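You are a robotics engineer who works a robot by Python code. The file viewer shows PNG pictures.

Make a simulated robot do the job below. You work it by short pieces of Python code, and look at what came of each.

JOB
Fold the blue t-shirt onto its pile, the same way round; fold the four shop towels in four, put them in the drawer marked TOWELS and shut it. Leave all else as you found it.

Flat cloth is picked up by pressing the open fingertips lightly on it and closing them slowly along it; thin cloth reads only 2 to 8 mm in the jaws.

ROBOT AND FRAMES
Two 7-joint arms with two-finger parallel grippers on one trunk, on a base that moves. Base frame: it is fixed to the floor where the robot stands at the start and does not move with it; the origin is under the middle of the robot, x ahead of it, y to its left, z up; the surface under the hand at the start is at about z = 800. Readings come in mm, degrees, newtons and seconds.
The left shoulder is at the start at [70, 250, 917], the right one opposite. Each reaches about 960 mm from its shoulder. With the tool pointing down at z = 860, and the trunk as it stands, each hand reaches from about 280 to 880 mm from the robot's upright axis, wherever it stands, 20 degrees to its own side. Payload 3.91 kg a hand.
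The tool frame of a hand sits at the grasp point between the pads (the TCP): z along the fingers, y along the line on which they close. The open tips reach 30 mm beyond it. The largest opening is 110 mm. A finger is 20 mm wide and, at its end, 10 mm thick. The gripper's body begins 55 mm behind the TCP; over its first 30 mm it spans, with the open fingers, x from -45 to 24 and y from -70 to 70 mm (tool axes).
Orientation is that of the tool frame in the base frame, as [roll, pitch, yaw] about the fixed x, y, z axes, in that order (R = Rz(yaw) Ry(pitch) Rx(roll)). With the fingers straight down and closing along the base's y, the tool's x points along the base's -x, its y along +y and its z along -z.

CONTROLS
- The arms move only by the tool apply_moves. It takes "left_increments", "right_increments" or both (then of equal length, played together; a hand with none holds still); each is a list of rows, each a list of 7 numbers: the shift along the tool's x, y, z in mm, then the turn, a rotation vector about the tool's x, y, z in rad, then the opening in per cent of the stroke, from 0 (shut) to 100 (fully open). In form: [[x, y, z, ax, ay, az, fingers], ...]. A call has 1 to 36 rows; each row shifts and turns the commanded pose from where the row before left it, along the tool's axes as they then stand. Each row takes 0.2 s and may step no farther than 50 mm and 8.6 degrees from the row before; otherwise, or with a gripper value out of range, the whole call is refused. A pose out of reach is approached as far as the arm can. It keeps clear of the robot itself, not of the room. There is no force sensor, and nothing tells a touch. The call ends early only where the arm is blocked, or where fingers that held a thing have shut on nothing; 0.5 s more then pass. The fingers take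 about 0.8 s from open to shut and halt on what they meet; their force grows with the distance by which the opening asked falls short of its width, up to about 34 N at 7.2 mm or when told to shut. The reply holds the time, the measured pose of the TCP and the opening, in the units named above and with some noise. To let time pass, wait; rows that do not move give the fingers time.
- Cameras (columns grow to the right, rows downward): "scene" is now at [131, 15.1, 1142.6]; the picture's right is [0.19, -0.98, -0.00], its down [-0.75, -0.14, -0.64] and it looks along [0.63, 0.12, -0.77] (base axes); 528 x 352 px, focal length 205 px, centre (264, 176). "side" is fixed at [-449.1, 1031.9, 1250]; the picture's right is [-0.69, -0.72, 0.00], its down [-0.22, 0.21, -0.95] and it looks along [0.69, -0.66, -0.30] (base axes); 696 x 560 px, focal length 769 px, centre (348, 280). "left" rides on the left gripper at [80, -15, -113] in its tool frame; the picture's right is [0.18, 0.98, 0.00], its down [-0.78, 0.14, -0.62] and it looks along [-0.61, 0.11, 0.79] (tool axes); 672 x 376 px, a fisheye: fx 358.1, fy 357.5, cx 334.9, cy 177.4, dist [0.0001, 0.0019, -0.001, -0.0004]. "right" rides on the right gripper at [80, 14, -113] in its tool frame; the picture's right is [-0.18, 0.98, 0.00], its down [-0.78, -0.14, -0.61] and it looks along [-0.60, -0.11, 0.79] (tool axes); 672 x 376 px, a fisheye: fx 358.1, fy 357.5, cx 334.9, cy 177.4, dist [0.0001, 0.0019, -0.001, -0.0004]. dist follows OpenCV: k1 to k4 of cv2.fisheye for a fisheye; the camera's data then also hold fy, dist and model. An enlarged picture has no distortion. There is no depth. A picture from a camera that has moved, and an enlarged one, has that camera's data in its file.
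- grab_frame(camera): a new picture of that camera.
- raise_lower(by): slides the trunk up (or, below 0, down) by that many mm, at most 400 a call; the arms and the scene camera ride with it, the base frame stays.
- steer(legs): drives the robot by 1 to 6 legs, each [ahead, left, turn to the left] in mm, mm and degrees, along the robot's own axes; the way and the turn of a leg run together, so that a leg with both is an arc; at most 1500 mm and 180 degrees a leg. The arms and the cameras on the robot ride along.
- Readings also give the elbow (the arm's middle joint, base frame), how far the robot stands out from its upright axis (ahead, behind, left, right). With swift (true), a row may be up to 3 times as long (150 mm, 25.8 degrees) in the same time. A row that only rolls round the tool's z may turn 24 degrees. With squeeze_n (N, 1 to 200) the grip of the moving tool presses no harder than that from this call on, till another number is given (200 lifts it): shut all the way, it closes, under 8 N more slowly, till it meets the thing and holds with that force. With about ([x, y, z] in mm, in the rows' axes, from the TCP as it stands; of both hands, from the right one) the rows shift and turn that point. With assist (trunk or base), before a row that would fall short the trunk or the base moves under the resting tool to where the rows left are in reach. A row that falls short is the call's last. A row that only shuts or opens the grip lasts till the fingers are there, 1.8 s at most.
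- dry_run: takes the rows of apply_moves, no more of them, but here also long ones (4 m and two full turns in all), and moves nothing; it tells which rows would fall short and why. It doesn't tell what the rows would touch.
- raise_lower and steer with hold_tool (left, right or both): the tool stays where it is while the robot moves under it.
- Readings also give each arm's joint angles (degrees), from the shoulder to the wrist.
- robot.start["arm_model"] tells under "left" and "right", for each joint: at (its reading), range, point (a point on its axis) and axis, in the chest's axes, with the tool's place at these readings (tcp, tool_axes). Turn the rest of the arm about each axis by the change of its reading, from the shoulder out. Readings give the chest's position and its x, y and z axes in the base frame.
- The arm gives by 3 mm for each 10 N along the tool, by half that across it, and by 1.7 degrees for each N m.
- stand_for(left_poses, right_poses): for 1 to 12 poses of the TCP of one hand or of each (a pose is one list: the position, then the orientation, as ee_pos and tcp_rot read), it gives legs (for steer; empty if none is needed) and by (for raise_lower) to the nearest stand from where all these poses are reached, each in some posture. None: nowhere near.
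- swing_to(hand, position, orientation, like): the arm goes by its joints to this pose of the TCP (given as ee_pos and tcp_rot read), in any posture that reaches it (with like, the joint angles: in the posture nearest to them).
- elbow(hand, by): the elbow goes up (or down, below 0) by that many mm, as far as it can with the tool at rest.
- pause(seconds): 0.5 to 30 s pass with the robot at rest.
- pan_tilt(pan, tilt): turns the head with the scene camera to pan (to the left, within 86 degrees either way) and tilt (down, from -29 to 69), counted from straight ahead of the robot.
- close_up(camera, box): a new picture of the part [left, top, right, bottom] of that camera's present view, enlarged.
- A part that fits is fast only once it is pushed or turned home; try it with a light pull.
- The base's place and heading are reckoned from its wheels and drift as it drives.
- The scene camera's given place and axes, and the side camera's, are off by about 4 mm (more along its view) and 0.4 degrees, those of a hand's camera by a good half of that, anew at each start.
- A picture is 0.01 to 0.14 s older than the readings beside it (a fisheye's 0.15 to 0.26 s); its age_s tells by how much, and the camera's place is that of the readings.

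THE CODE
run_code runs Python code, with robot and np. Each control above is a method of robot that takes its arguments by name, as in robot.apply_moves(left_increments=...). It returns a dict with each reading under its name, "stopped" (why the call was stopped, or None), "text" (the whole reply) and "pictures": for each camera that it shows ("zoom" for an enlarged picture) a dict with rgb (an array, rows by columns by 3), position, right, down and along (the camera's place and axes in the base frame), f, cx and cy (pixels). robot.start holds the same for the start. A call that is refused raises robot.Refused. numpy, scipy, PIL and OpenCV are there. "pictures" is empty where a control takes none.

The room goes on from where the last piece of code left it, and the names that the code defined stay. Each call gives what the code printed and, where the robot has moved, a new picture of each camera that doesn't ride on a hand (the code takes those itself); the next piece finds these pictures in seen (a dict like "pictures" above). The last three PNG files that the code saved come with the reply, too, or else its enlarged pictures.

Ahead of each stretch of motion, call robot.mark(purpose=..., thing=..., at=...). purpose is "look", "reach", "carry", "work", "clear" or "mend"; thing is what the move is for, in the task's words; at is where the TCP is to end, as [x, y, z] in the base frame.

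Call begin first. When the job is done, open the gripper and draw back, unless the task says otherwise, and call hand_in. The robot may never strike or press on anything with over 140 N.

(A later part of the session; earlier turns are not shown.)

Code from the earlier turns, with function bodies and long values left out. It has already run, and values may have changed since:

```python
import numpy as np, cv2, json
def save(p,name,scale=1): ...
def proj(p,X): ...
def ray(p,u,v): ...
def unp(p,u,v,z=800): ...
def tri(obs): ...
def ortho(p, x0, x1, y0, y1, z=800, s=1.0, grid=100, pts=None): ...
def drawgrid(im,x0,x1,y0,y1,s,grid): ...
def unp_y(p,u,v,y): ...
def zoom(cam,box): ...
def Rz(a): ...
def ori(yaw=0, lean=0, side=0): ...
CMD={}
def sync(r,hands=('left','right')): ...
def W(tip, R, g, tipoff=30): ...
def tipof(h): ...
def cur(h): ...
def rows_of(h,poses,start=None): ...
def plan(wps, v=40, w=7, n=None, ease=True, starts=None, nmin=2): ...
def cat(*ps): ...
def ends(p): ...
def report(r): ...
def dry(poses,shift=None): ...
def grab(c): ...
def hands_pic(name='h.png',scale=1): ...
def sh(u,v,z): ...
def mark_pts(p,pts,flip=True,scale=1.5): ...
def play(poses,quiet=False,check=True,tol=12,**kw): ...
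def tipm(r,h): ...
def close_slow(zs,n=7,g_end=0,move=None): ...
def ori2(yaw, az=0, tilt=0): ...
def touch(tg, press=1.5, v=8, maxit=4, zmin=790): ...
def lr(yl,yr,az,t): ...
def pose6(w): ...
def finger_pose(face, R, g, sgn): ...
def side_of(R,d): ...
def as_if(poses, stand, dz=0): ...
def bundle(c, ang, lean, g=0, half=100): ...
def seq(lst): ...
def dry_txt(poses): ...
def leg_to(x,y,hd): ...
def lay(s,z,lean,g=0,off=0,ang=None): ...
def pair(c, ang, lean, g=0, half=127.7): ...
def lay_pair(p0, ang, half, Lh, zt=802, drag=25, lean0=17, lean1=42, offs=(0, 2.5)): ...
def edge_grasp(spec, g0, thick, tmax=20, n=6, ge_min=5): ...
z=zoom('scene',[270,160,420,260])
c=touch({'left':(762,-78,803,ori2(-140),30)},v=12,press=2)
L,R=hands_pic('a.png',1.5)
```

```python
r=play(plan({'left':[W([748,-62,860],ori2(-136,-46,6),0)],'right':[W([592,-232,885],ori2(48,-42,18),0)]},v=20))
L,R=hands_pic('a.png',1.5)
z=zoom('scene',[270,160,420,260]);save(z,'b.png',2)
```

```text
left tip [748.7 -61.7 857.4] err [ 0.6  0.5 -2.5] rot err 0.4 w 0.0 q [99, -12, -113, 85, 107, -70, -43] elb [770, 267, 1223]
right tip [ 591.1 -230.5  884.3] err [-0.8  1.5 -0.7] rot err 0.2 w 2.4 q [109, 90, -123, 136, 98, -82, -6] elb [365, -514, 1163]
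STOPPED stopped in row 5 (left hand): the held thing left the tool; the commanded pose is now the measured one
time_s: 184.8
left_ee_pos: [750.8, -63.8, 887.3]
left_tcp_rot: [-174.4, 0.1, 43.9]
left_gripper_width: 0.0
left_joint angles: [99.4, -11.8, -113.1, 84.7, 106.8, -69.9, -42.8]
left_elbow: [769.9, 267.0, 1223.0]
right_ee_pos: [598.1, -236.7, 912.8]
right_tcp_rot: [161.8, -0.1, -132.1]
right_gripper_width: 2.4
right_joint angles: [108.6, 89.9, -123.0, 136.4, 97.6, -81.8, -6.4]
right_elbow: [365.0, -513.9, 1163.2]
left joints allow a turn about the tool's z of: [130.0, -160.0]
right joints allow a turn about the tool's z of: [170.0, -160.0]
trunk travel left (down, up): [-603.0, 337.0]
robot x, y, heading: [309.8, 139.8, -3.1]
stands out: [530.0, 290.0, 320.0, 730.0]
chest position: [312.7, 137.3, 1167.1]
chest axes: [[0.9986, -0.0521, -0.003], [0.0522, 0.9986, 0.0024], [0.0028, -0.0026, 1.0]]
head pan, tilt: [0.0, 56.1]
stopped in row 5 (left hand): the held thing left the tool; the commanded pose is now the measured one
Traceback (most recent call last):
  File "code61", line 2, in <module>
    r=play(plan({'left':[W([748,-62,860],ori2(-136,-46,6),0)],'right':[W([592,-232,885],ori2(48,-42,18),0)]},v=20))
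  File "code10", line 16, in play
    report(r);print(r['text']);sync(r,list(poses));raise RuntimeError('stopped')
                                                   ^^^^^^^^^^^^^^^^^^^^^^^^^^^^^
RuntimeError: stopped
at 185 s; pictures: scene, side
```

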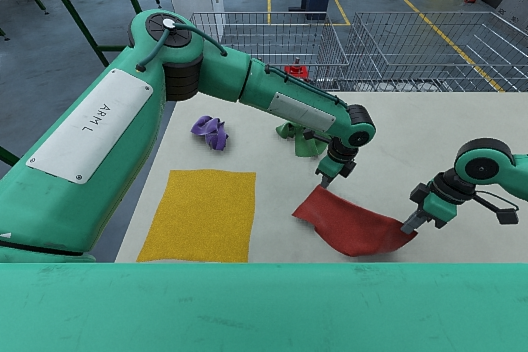

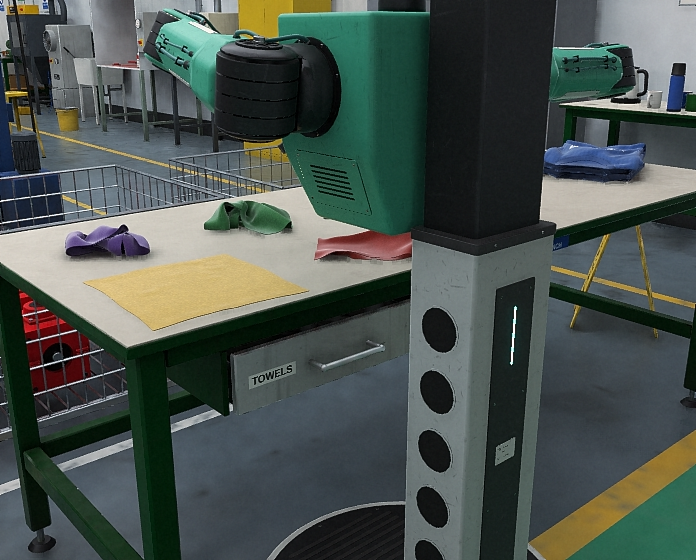

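```python
CMD['left']['g']=0;CMD['right']['g']=0
L,R=hands_pic('a.png',1.5)
z=zoom('scene',[280,170,412,258]);save(z,'b.png',2)
zs=zoom('side',[300,200,416,280]);save(zs,'c.png',1.5)
```

```text
at 185 s; pictures: a.png, b.png, c.png
```

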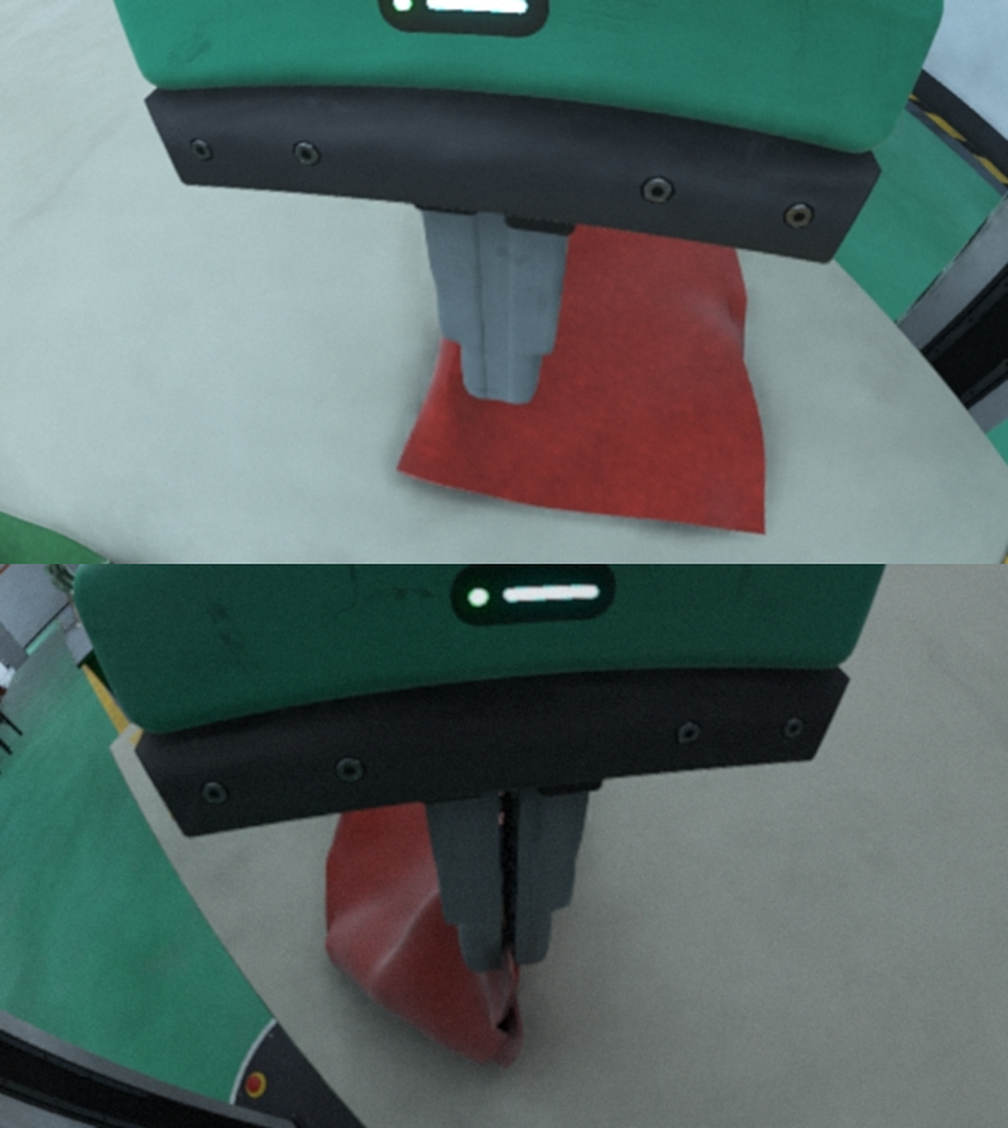

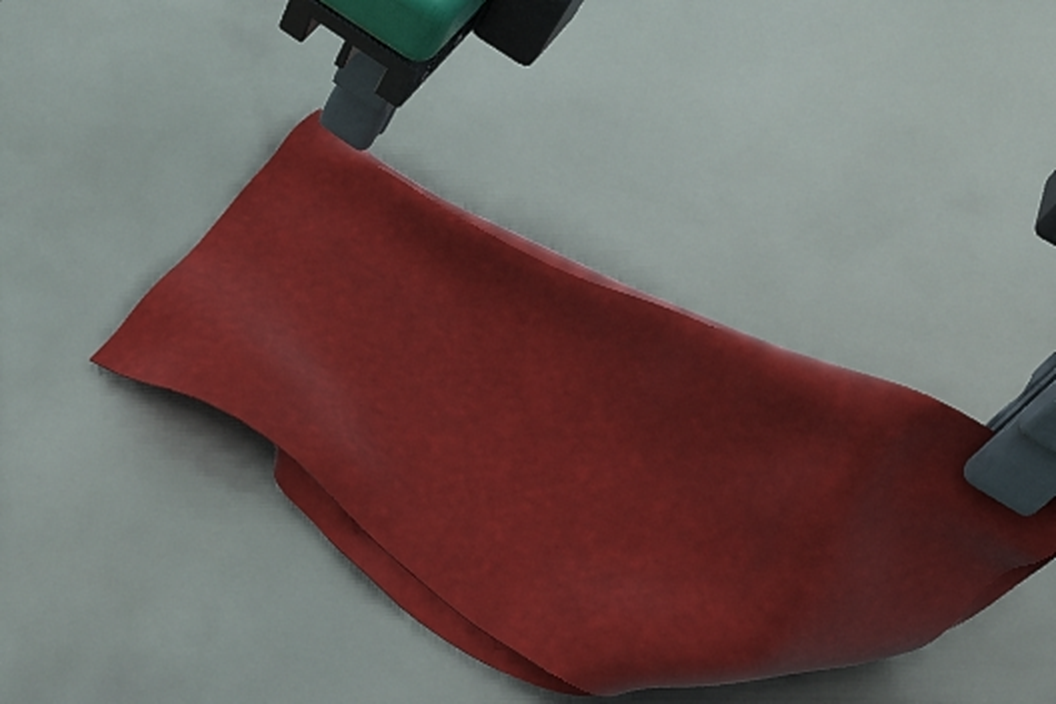

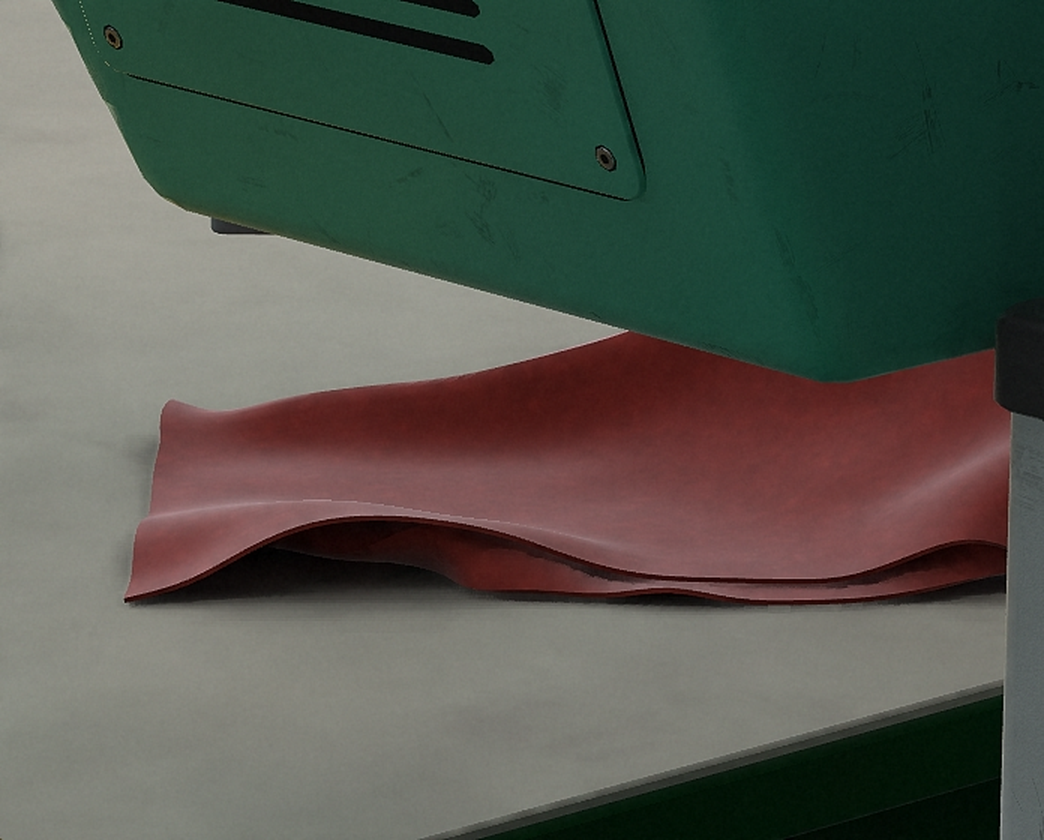

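```python
def hp(cam,u,v,which):  # pixel in the stacked, flipped hand picture
    if which=='R': v-=564
    return (cam,672-u/1.5,376-v/1.5)
print(tri([hp(L,398,468,'L'),(z,318/2,110/2)]),tri([hp(L,398,468,'L'),(zs,168/1.5,402/1.5)]))
print(tri([hp(L,765,533,'L'),(z,91/2,360/2)]),tri([hp(L,765,533,'L'),(zs,124/1.5,601/1.5)]))
save(np.hstack([ortho(L,660,860,-180,0,z=815,s=3,grid=20),ortho(z,660,860,-180,0,z=815,s=3,grid=20)]),'b.png')
```

```text
(array([785.5841979 , -73.65428266, 798.08893479]), [0.37063510984408266, 0.3706351098440699]) (array([790.15988126, -62.64576979, 819.90719496]), [3.846161553412498, 3.8461615534123146])
(array([679.75123387,  37.36061272, 799.23323064]), [2.181158261826971, 2.181158261826927]) (array([689.97045235,  39.59763596, 810.14870705]), [3.615877074842678, 3.6158770748426368])
at 185 s; pictures: b.png
```

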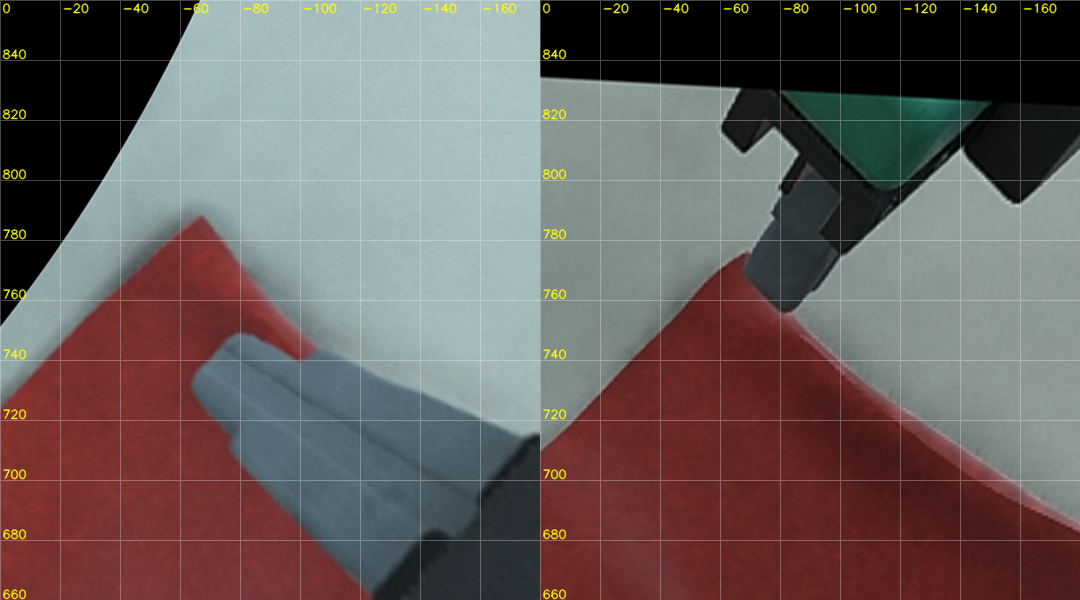

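```python
n_out=np.array([.64,-.77]);fp=np.array([761,-90.])
inner=fp-n_out*38
r=play(plan({'left':[W([*(inner+n_out*25),835],ori2(-140),50)]},v=15,nmin=3),quiet=True)
r=edge_grasp({'left':(inner,802.5,-140,-50)},50,1,tmax=0,n=8)
L,R=hands_pic('a.png',1.5)
```

```text
left tip [752.4 -79.6 801.9] err [-0.2  0.3  0.9] rot err 0.2 w 50.5 q [95, -14, -117, 83, 99, -62, -43] elb [769, 253, 1192]
right tip [ 591.  -230.4  884.2] err [-0.1  0.1 -0.1] rot err 0.0 w 2.4 q [108, 90, -123, 136, 98, -82, -6] elb [365, -514, 1163]
left tip [738.7 -63.7 802. ] err [ 0.5 -1.1  1.7] rot err 0.3 w 5.9 q [96, -12, -118, 88, 98, -62, -40] elb [772, 263, 1198]
right tip [ 591.  -230.4  884.2] err [-0.1  0.1 -0.1] rot err 0.0 w 2.4 q [108, 90, -123, 136, 98, -82, -6] elb [365, -514, 1163]
at 194 s; pictures: scene, side, a.png
```

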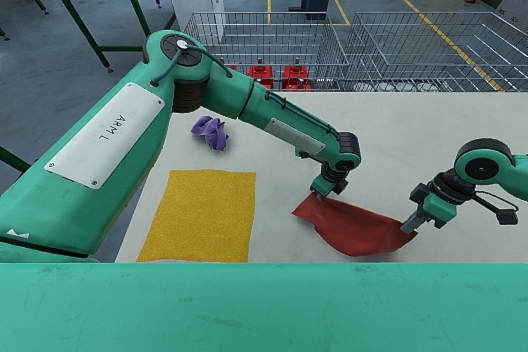

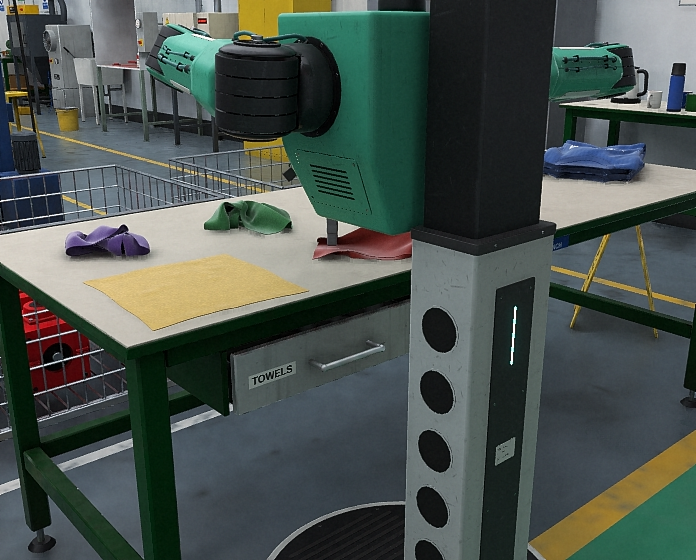

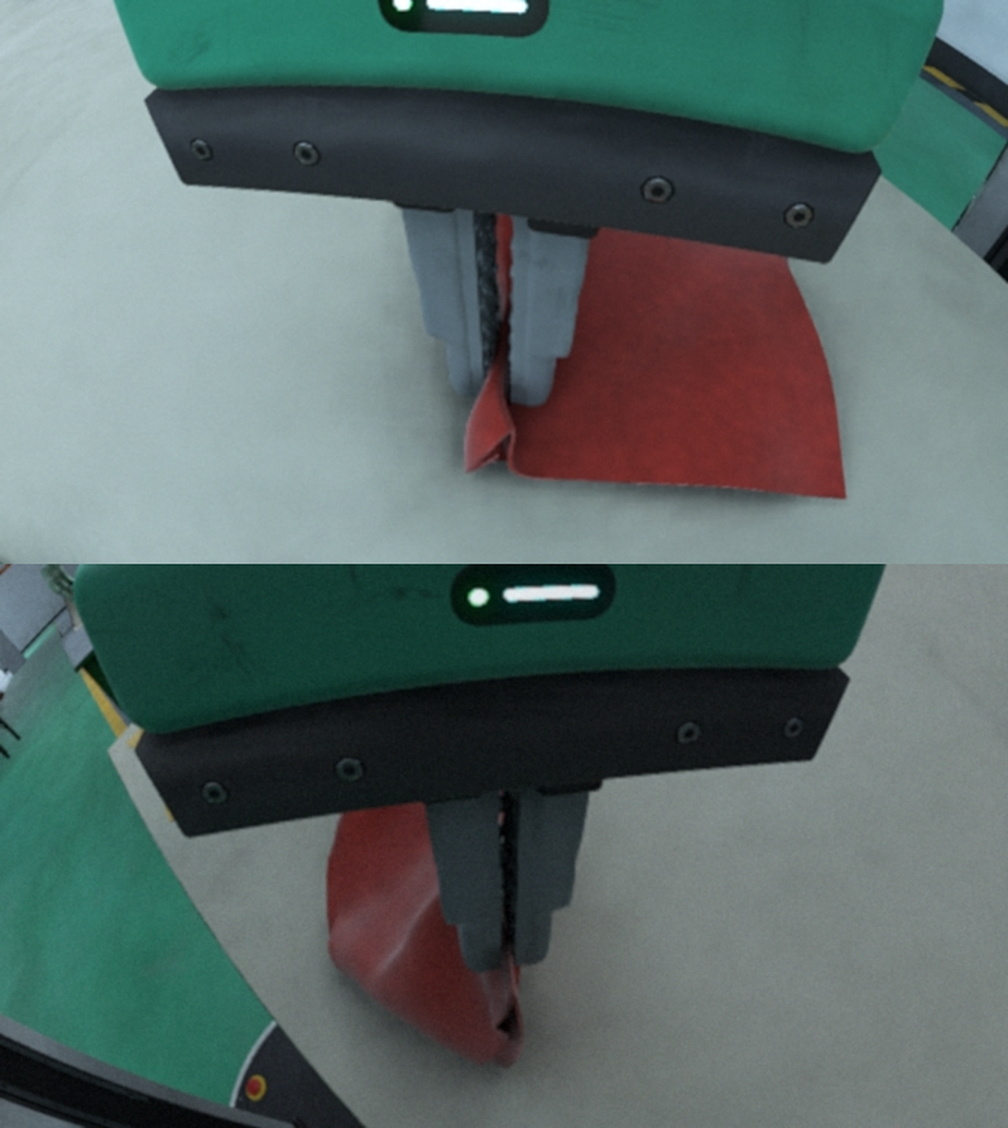

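```python
def dz(b,dl=0,dr=0): return ((b[0][0]+[0,0,dl],b[0][1],b[0][2]),(b[1][0]+[0,0,dr],b[1][1],b[1][2]))
half=120.5
r=play(plan(seq([dz(pair([660,-140,895],50,13,0,117),-20,18),dz(pair([645,-95,955],66,15,0,half),-6,6),dz(pair([618,-45,960],87,18,0,half),-6,6)]),v=25,w=6))
L,R=hands_pic('a.png',1.5)
save(zoom('side',[250,190,420,310]),'b.png',1.5)
save(zoom('scene',[240,170,420,290]),'c.png',2)
```

```text
left tip [624.2  74.6 954.1] err [ 0.  -0.7  0.1] rot err 0.3 w 3.2 q [112, 8, -110, 118, 123, -63, 5] elb [766, 404, 1312]
right tip [ 611.8 -164.4  966.3] err [0.1 1.  0.3] rot err 0.2 w 2.4 q [114, 69, -115, 138, 110, -90, -24] elb [498, -487, 1226]
at 198 s; pictures: scene, side, a.png, b.png, c.png
```

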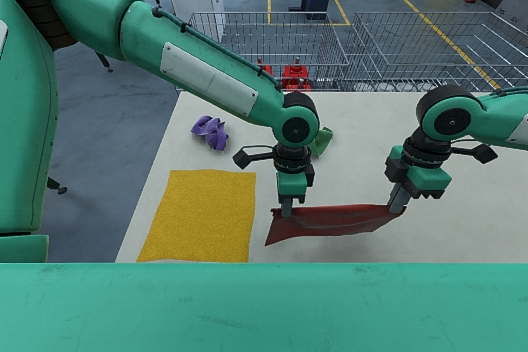

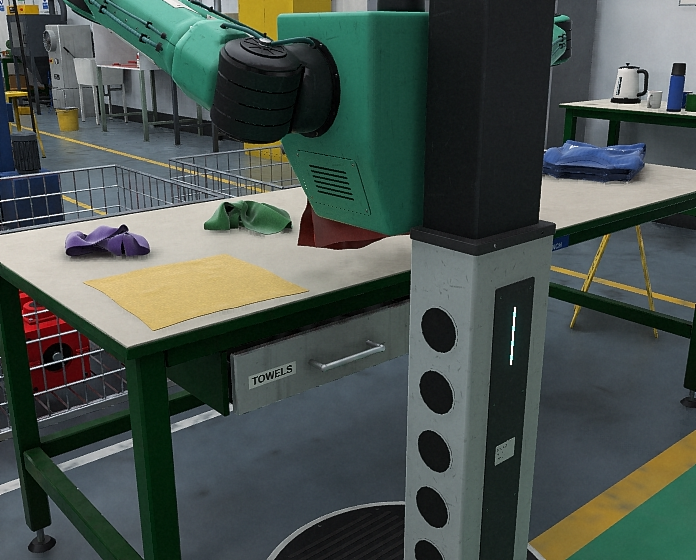

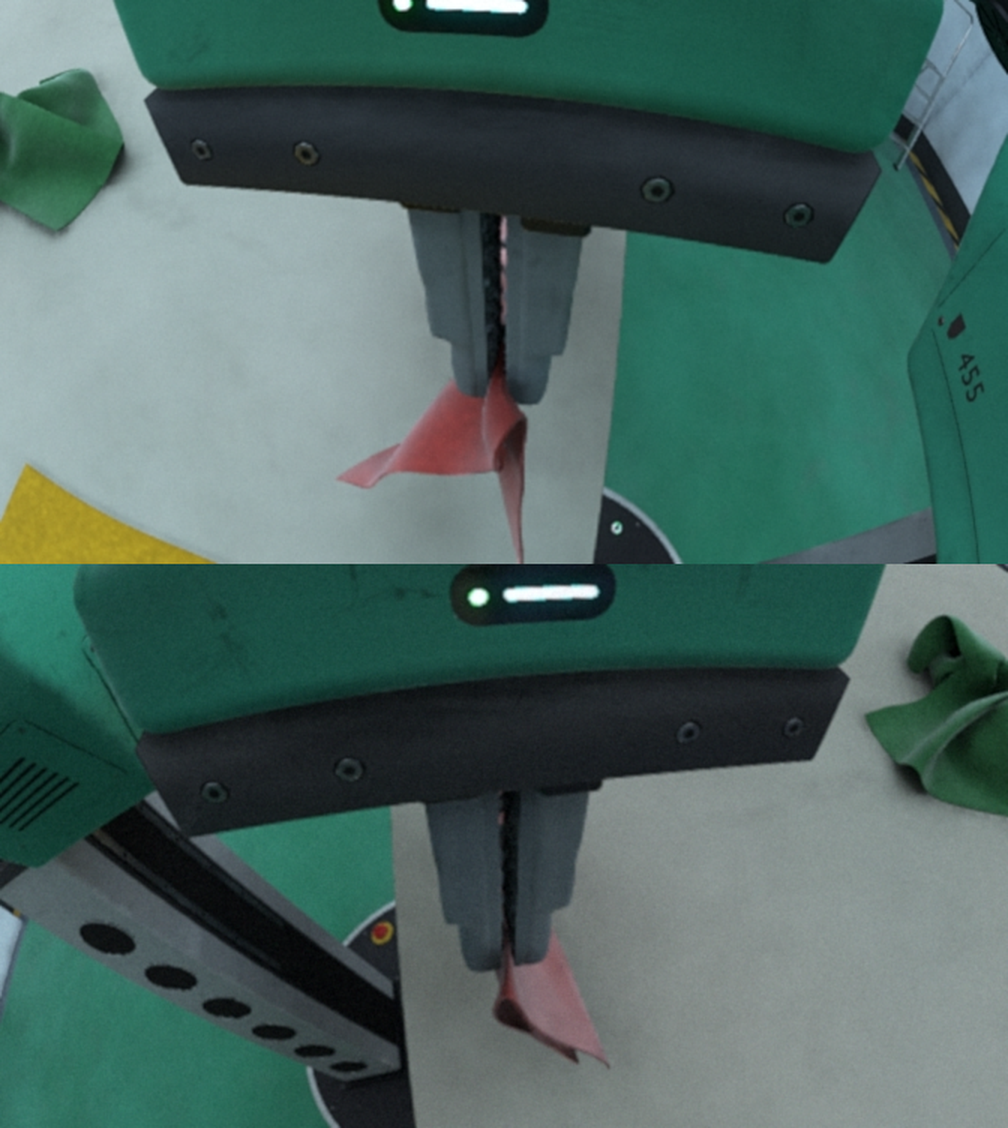

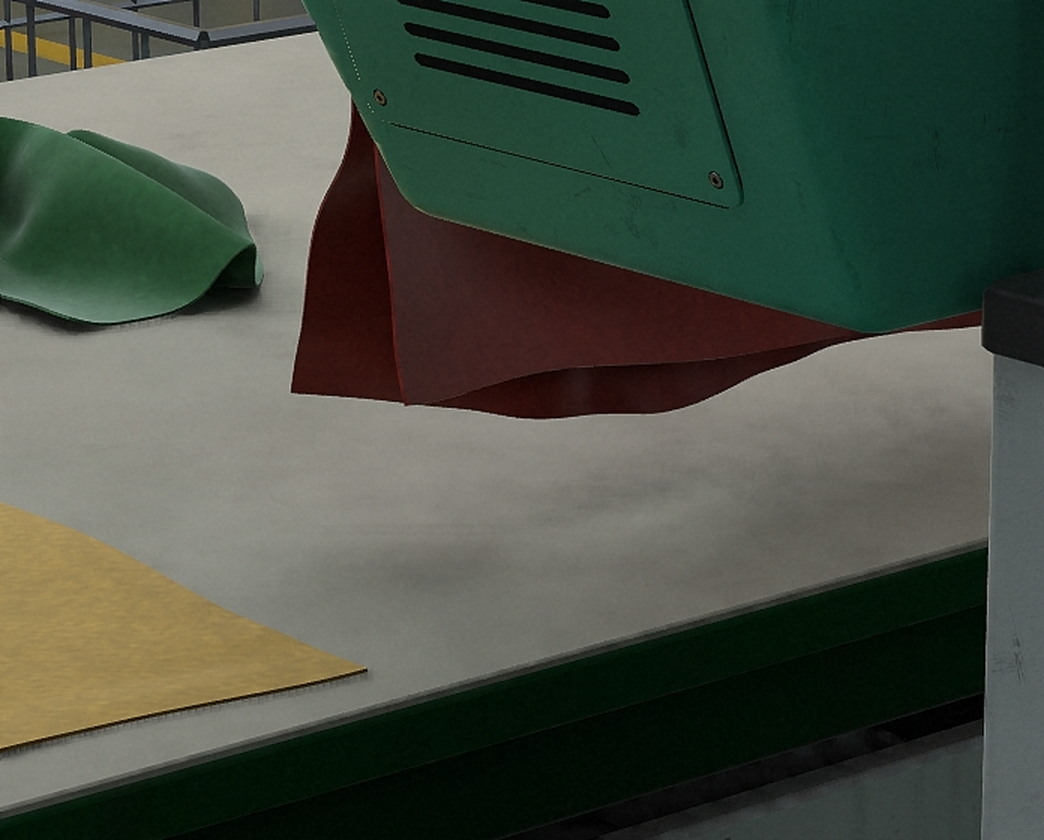

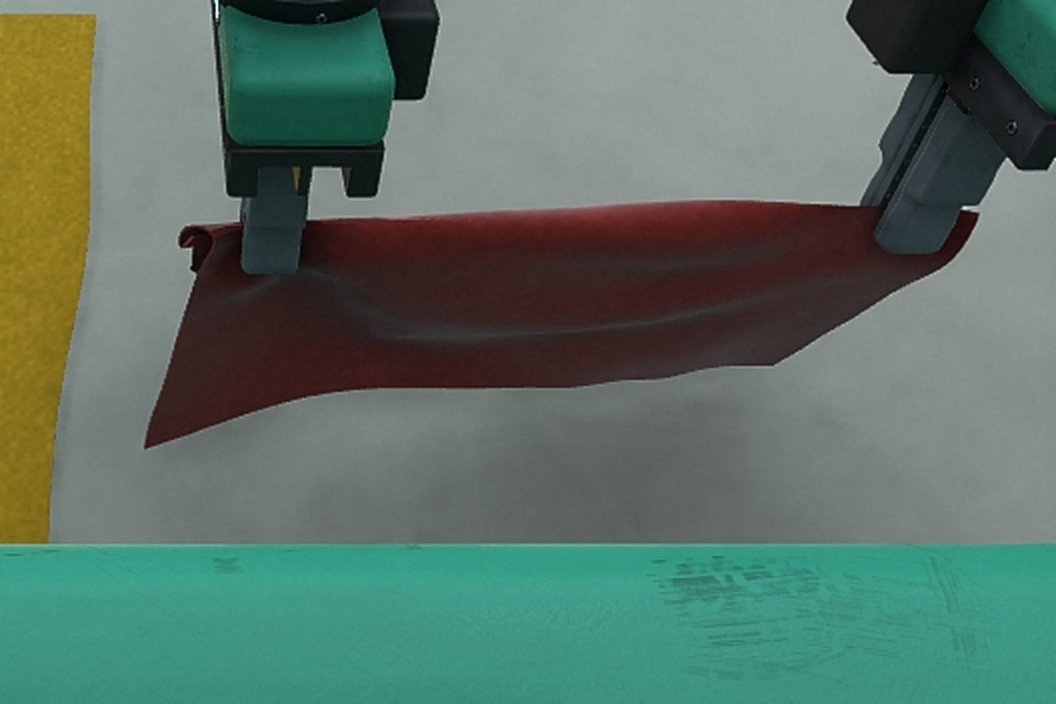

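```python
robot.mark(purpose='work',thing='red shop towel, lay it folded in half',at=[690,70,835])
r=robot.steer(legs=[[-200,0,0]]);sync(r);print(r['robot x, y, heading'])
cx=(tipof('left')+tipof('right'))/2;print(cx)
def combpath(ang,half,edge,Lh,over=45,zt=802,lean0=18,lean1=42,d=(0,0)):
    # edge: xy on the bench's front edge; the towel comes in over it toward ang-90
    u=np.array([np.cos(np.radians(ang-90)),np.sin(np.radians(ang-90)),0]);p=np.array([edge[0],edge[1],0.])
    def B(s,h,lean,g=0,k=1): return dz(bundle(p+u*s+[0,0,zt+h],ang,lean,g,half),d[0]*k,d[1]*k+2.5)
    S=Lh+over
    lay=[B(-72,Lh*.62,lean0+3),B(-25,Lh*.42,lean0+10),B(40,Lh*.28,lean0+17,k=.6),B(S-40,20,lean1-2,k=.3),B(S,11,lean1,k=0)]
    op=[B(S+1,17,lean1,18,k=0)]
    out=[B(S+30,30,lean1-3,24,k=0),B(S+38,75,lean1-17,34,k=0)]
    return lay,op,out
ly,op,out=combpath(87,half,(508,cx[1]-5),120,over=50,d=(-5,5))
a=plan(seq(ly),v=24)
r=play(a)
L,R=hands_pic('a.png',1.5)
z=zoom('scene',[240,110,400,217])
save(ortho(z,480,800,-250,200,z=804,s=2.4,grid=50),'c.png')
save(zoom('side',[230,190,470,330]),'b.png',1.5)
```

```text
[111.5, 153.2, -3.0]
[419.16605423 -33.93785372 960.57645973]
left tip [685.1  72.  812.8] err [ 1.  -0.4 -0.2] rot err 0.2 w 3.2 q [82, -7, -114, 40, 132, -100, -47] elb [582, 313, 1107]
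right tip [ 672.3 -167.7  814.9] err [ 0.8  0.3 -0.5] rot err 0.4 w 2.4 q [87, 31, -116, 64, 121, -101, -62] elb [509, -313, 1141]
at 205 s; pictures: scene, side, a.png, c.png, b.png
```

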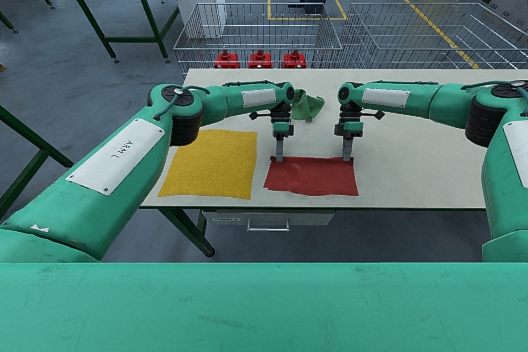

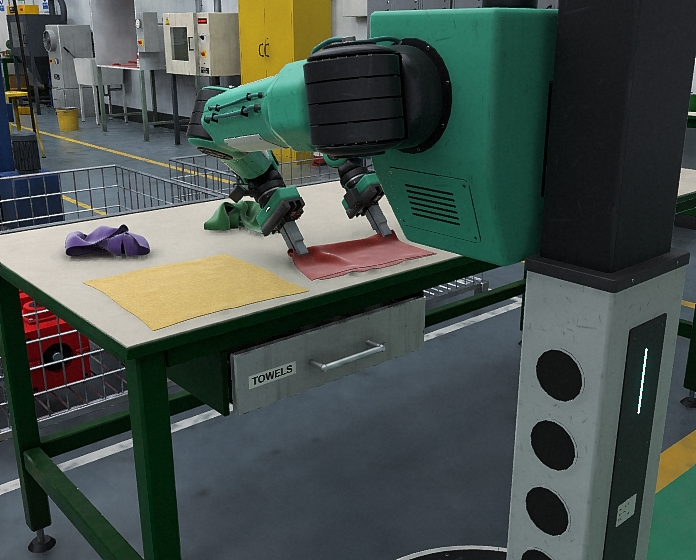

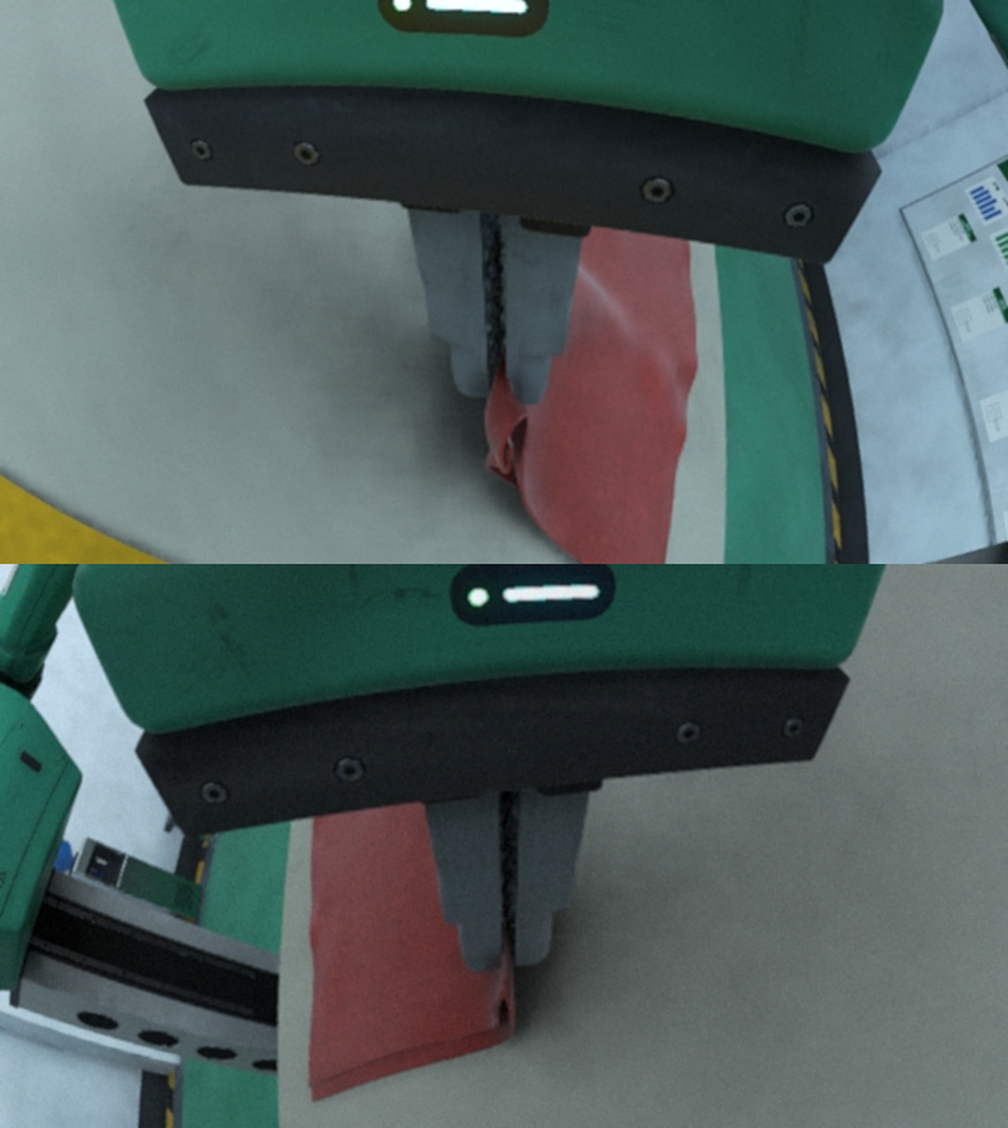

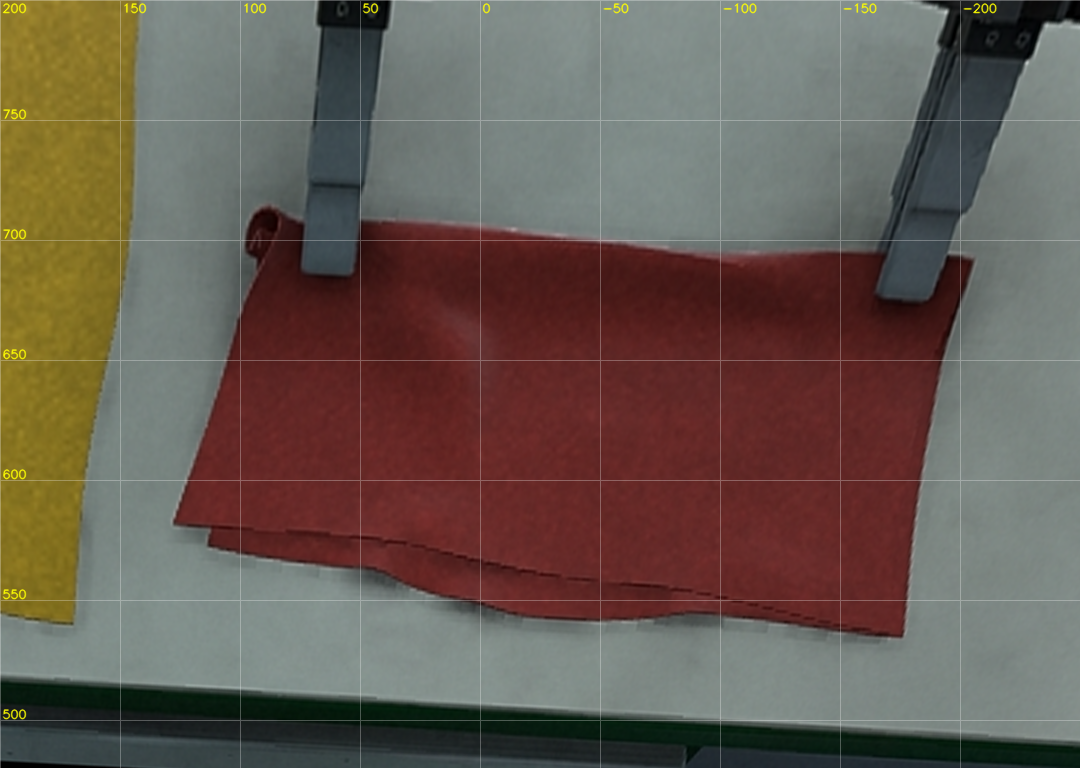

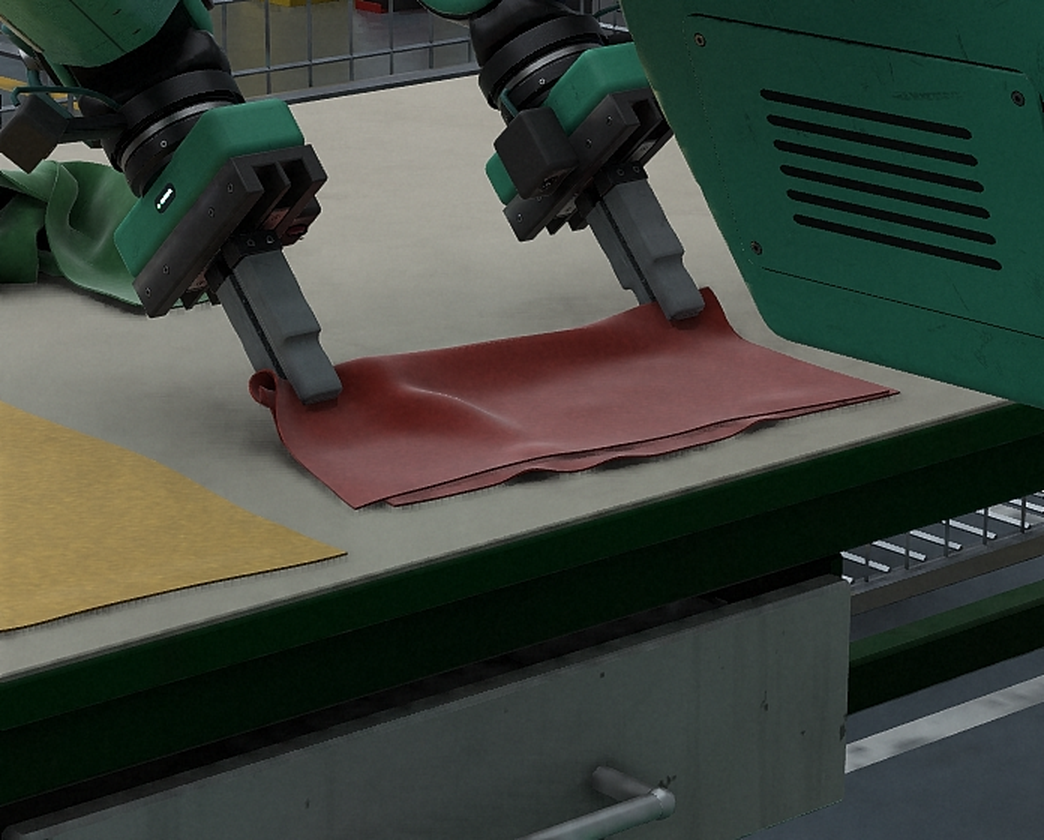

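```python
b=plan(seq(op),n=3,ease=False);c=plan(seq(out),v=20,starts=ends(b))
robot.mark(purpose='clear',thing='red shop towel, folded in half',at=c['left'][-1][0].tolist())
r=play(cat(b,c))
z=zoom('scene',[240,110,400,217])
save(ortho(z,480,800,-250,200,z=804,s=2.4,grid=50),'c.png')
save(zoom('side',[260,210,440,310]),'b.png',1.5)
z=zoom('scene',[140,110,280,215])
save(ortho(z,500,920,100,520,z=802,s=2.2,grid=50),'a.png')
```

```text
left tip [722.2  70.7 877. ] err [0.2 0.2 0. ] rot err 0.2 w 34.3 q [94, -2, -115, 54, 128, -88, -41] elb [592, 348, 1186]
right tip [ 710.7 -169.9  879.1] err [ 1.2  0.3 -0.4] rot err 0.2 w 32.4 q [97, 36, -116, 74, 115, -92, -57] elb [489, -342, 1198]
at 207 s; pictures: scene, side, c.png, b.png, a.png
```

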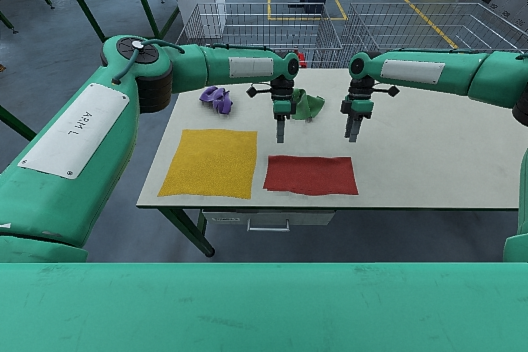

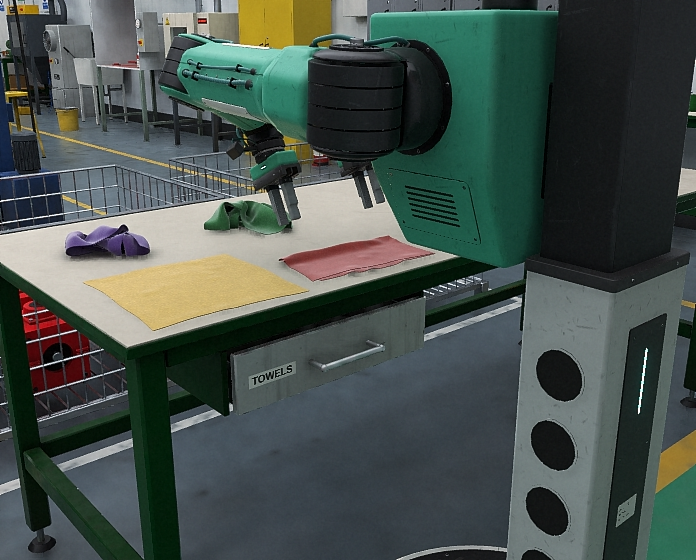

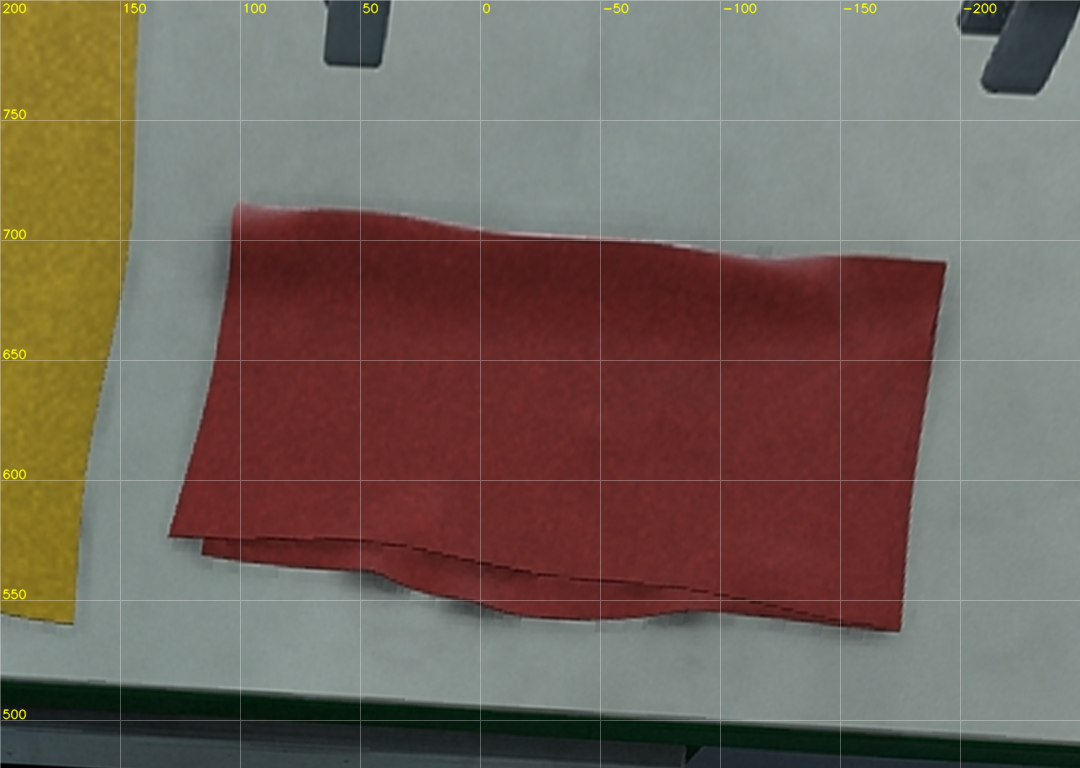

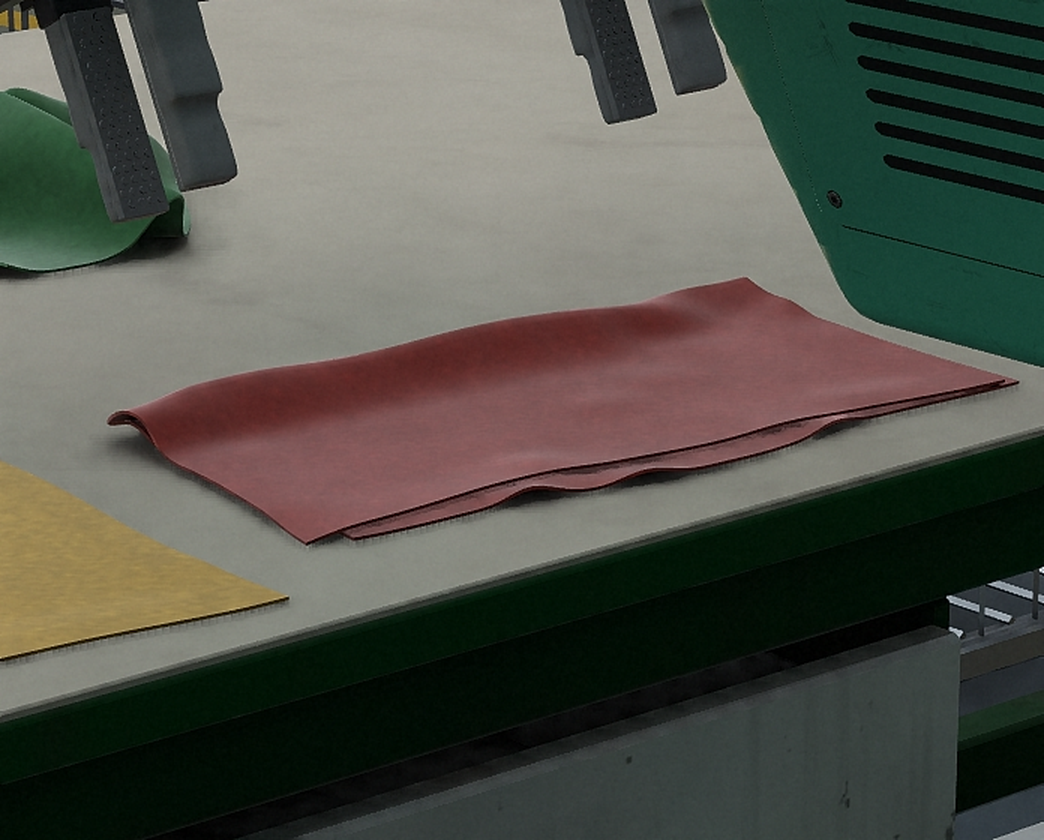

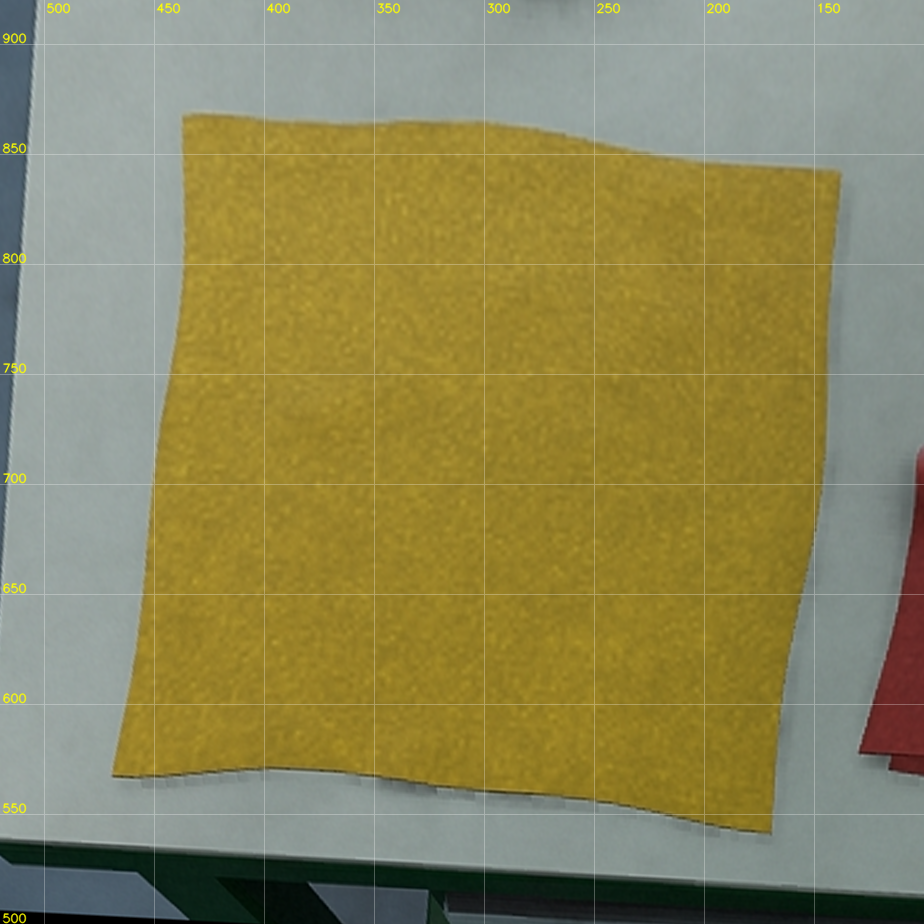

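```python
robot.mark(purpose='reach',thing='yellow shop towel, middle line',at=[715,423,832])
r=play(plan({'left':[W([722,250,885],ori2(-94,-3,12),38),W([717,405,870],ori2(-95),40),W([715.4,423,835],ori2(-95),40)],
 'right':[W([705,5,887],ori2(86,-3,12),38),W([696,155,872],ori2(85),40),W([694,172,838],ori2(85),40)]},v=42))
L,R=hands_pic('a.png',1.5)
save(np.hstack([ortho(L,520,900,330,510,z=802,s=2.5,grid=20),ortho(R,520,900,90,270,z=804.5,s=2.5,grid=20)]),'b.png')
```

```text
left tip [716.4 422.6 834.5] err [ 1.  -0.4 -0.5] rot err 0.0 w 40.2 q [102, 48, -124, 99, 94, -65, -44] elb [485, 669, 1215]
right tip [694.5 172.1 837.3] err [ 0.5  0.3 -0.7] rot err 0.3 w 38.3 q [97, 6, -115, 84, 99, -67, -13] elb [565, -145, 1205]
at 210 s; pictures: scene, side, a.png, b.png
```

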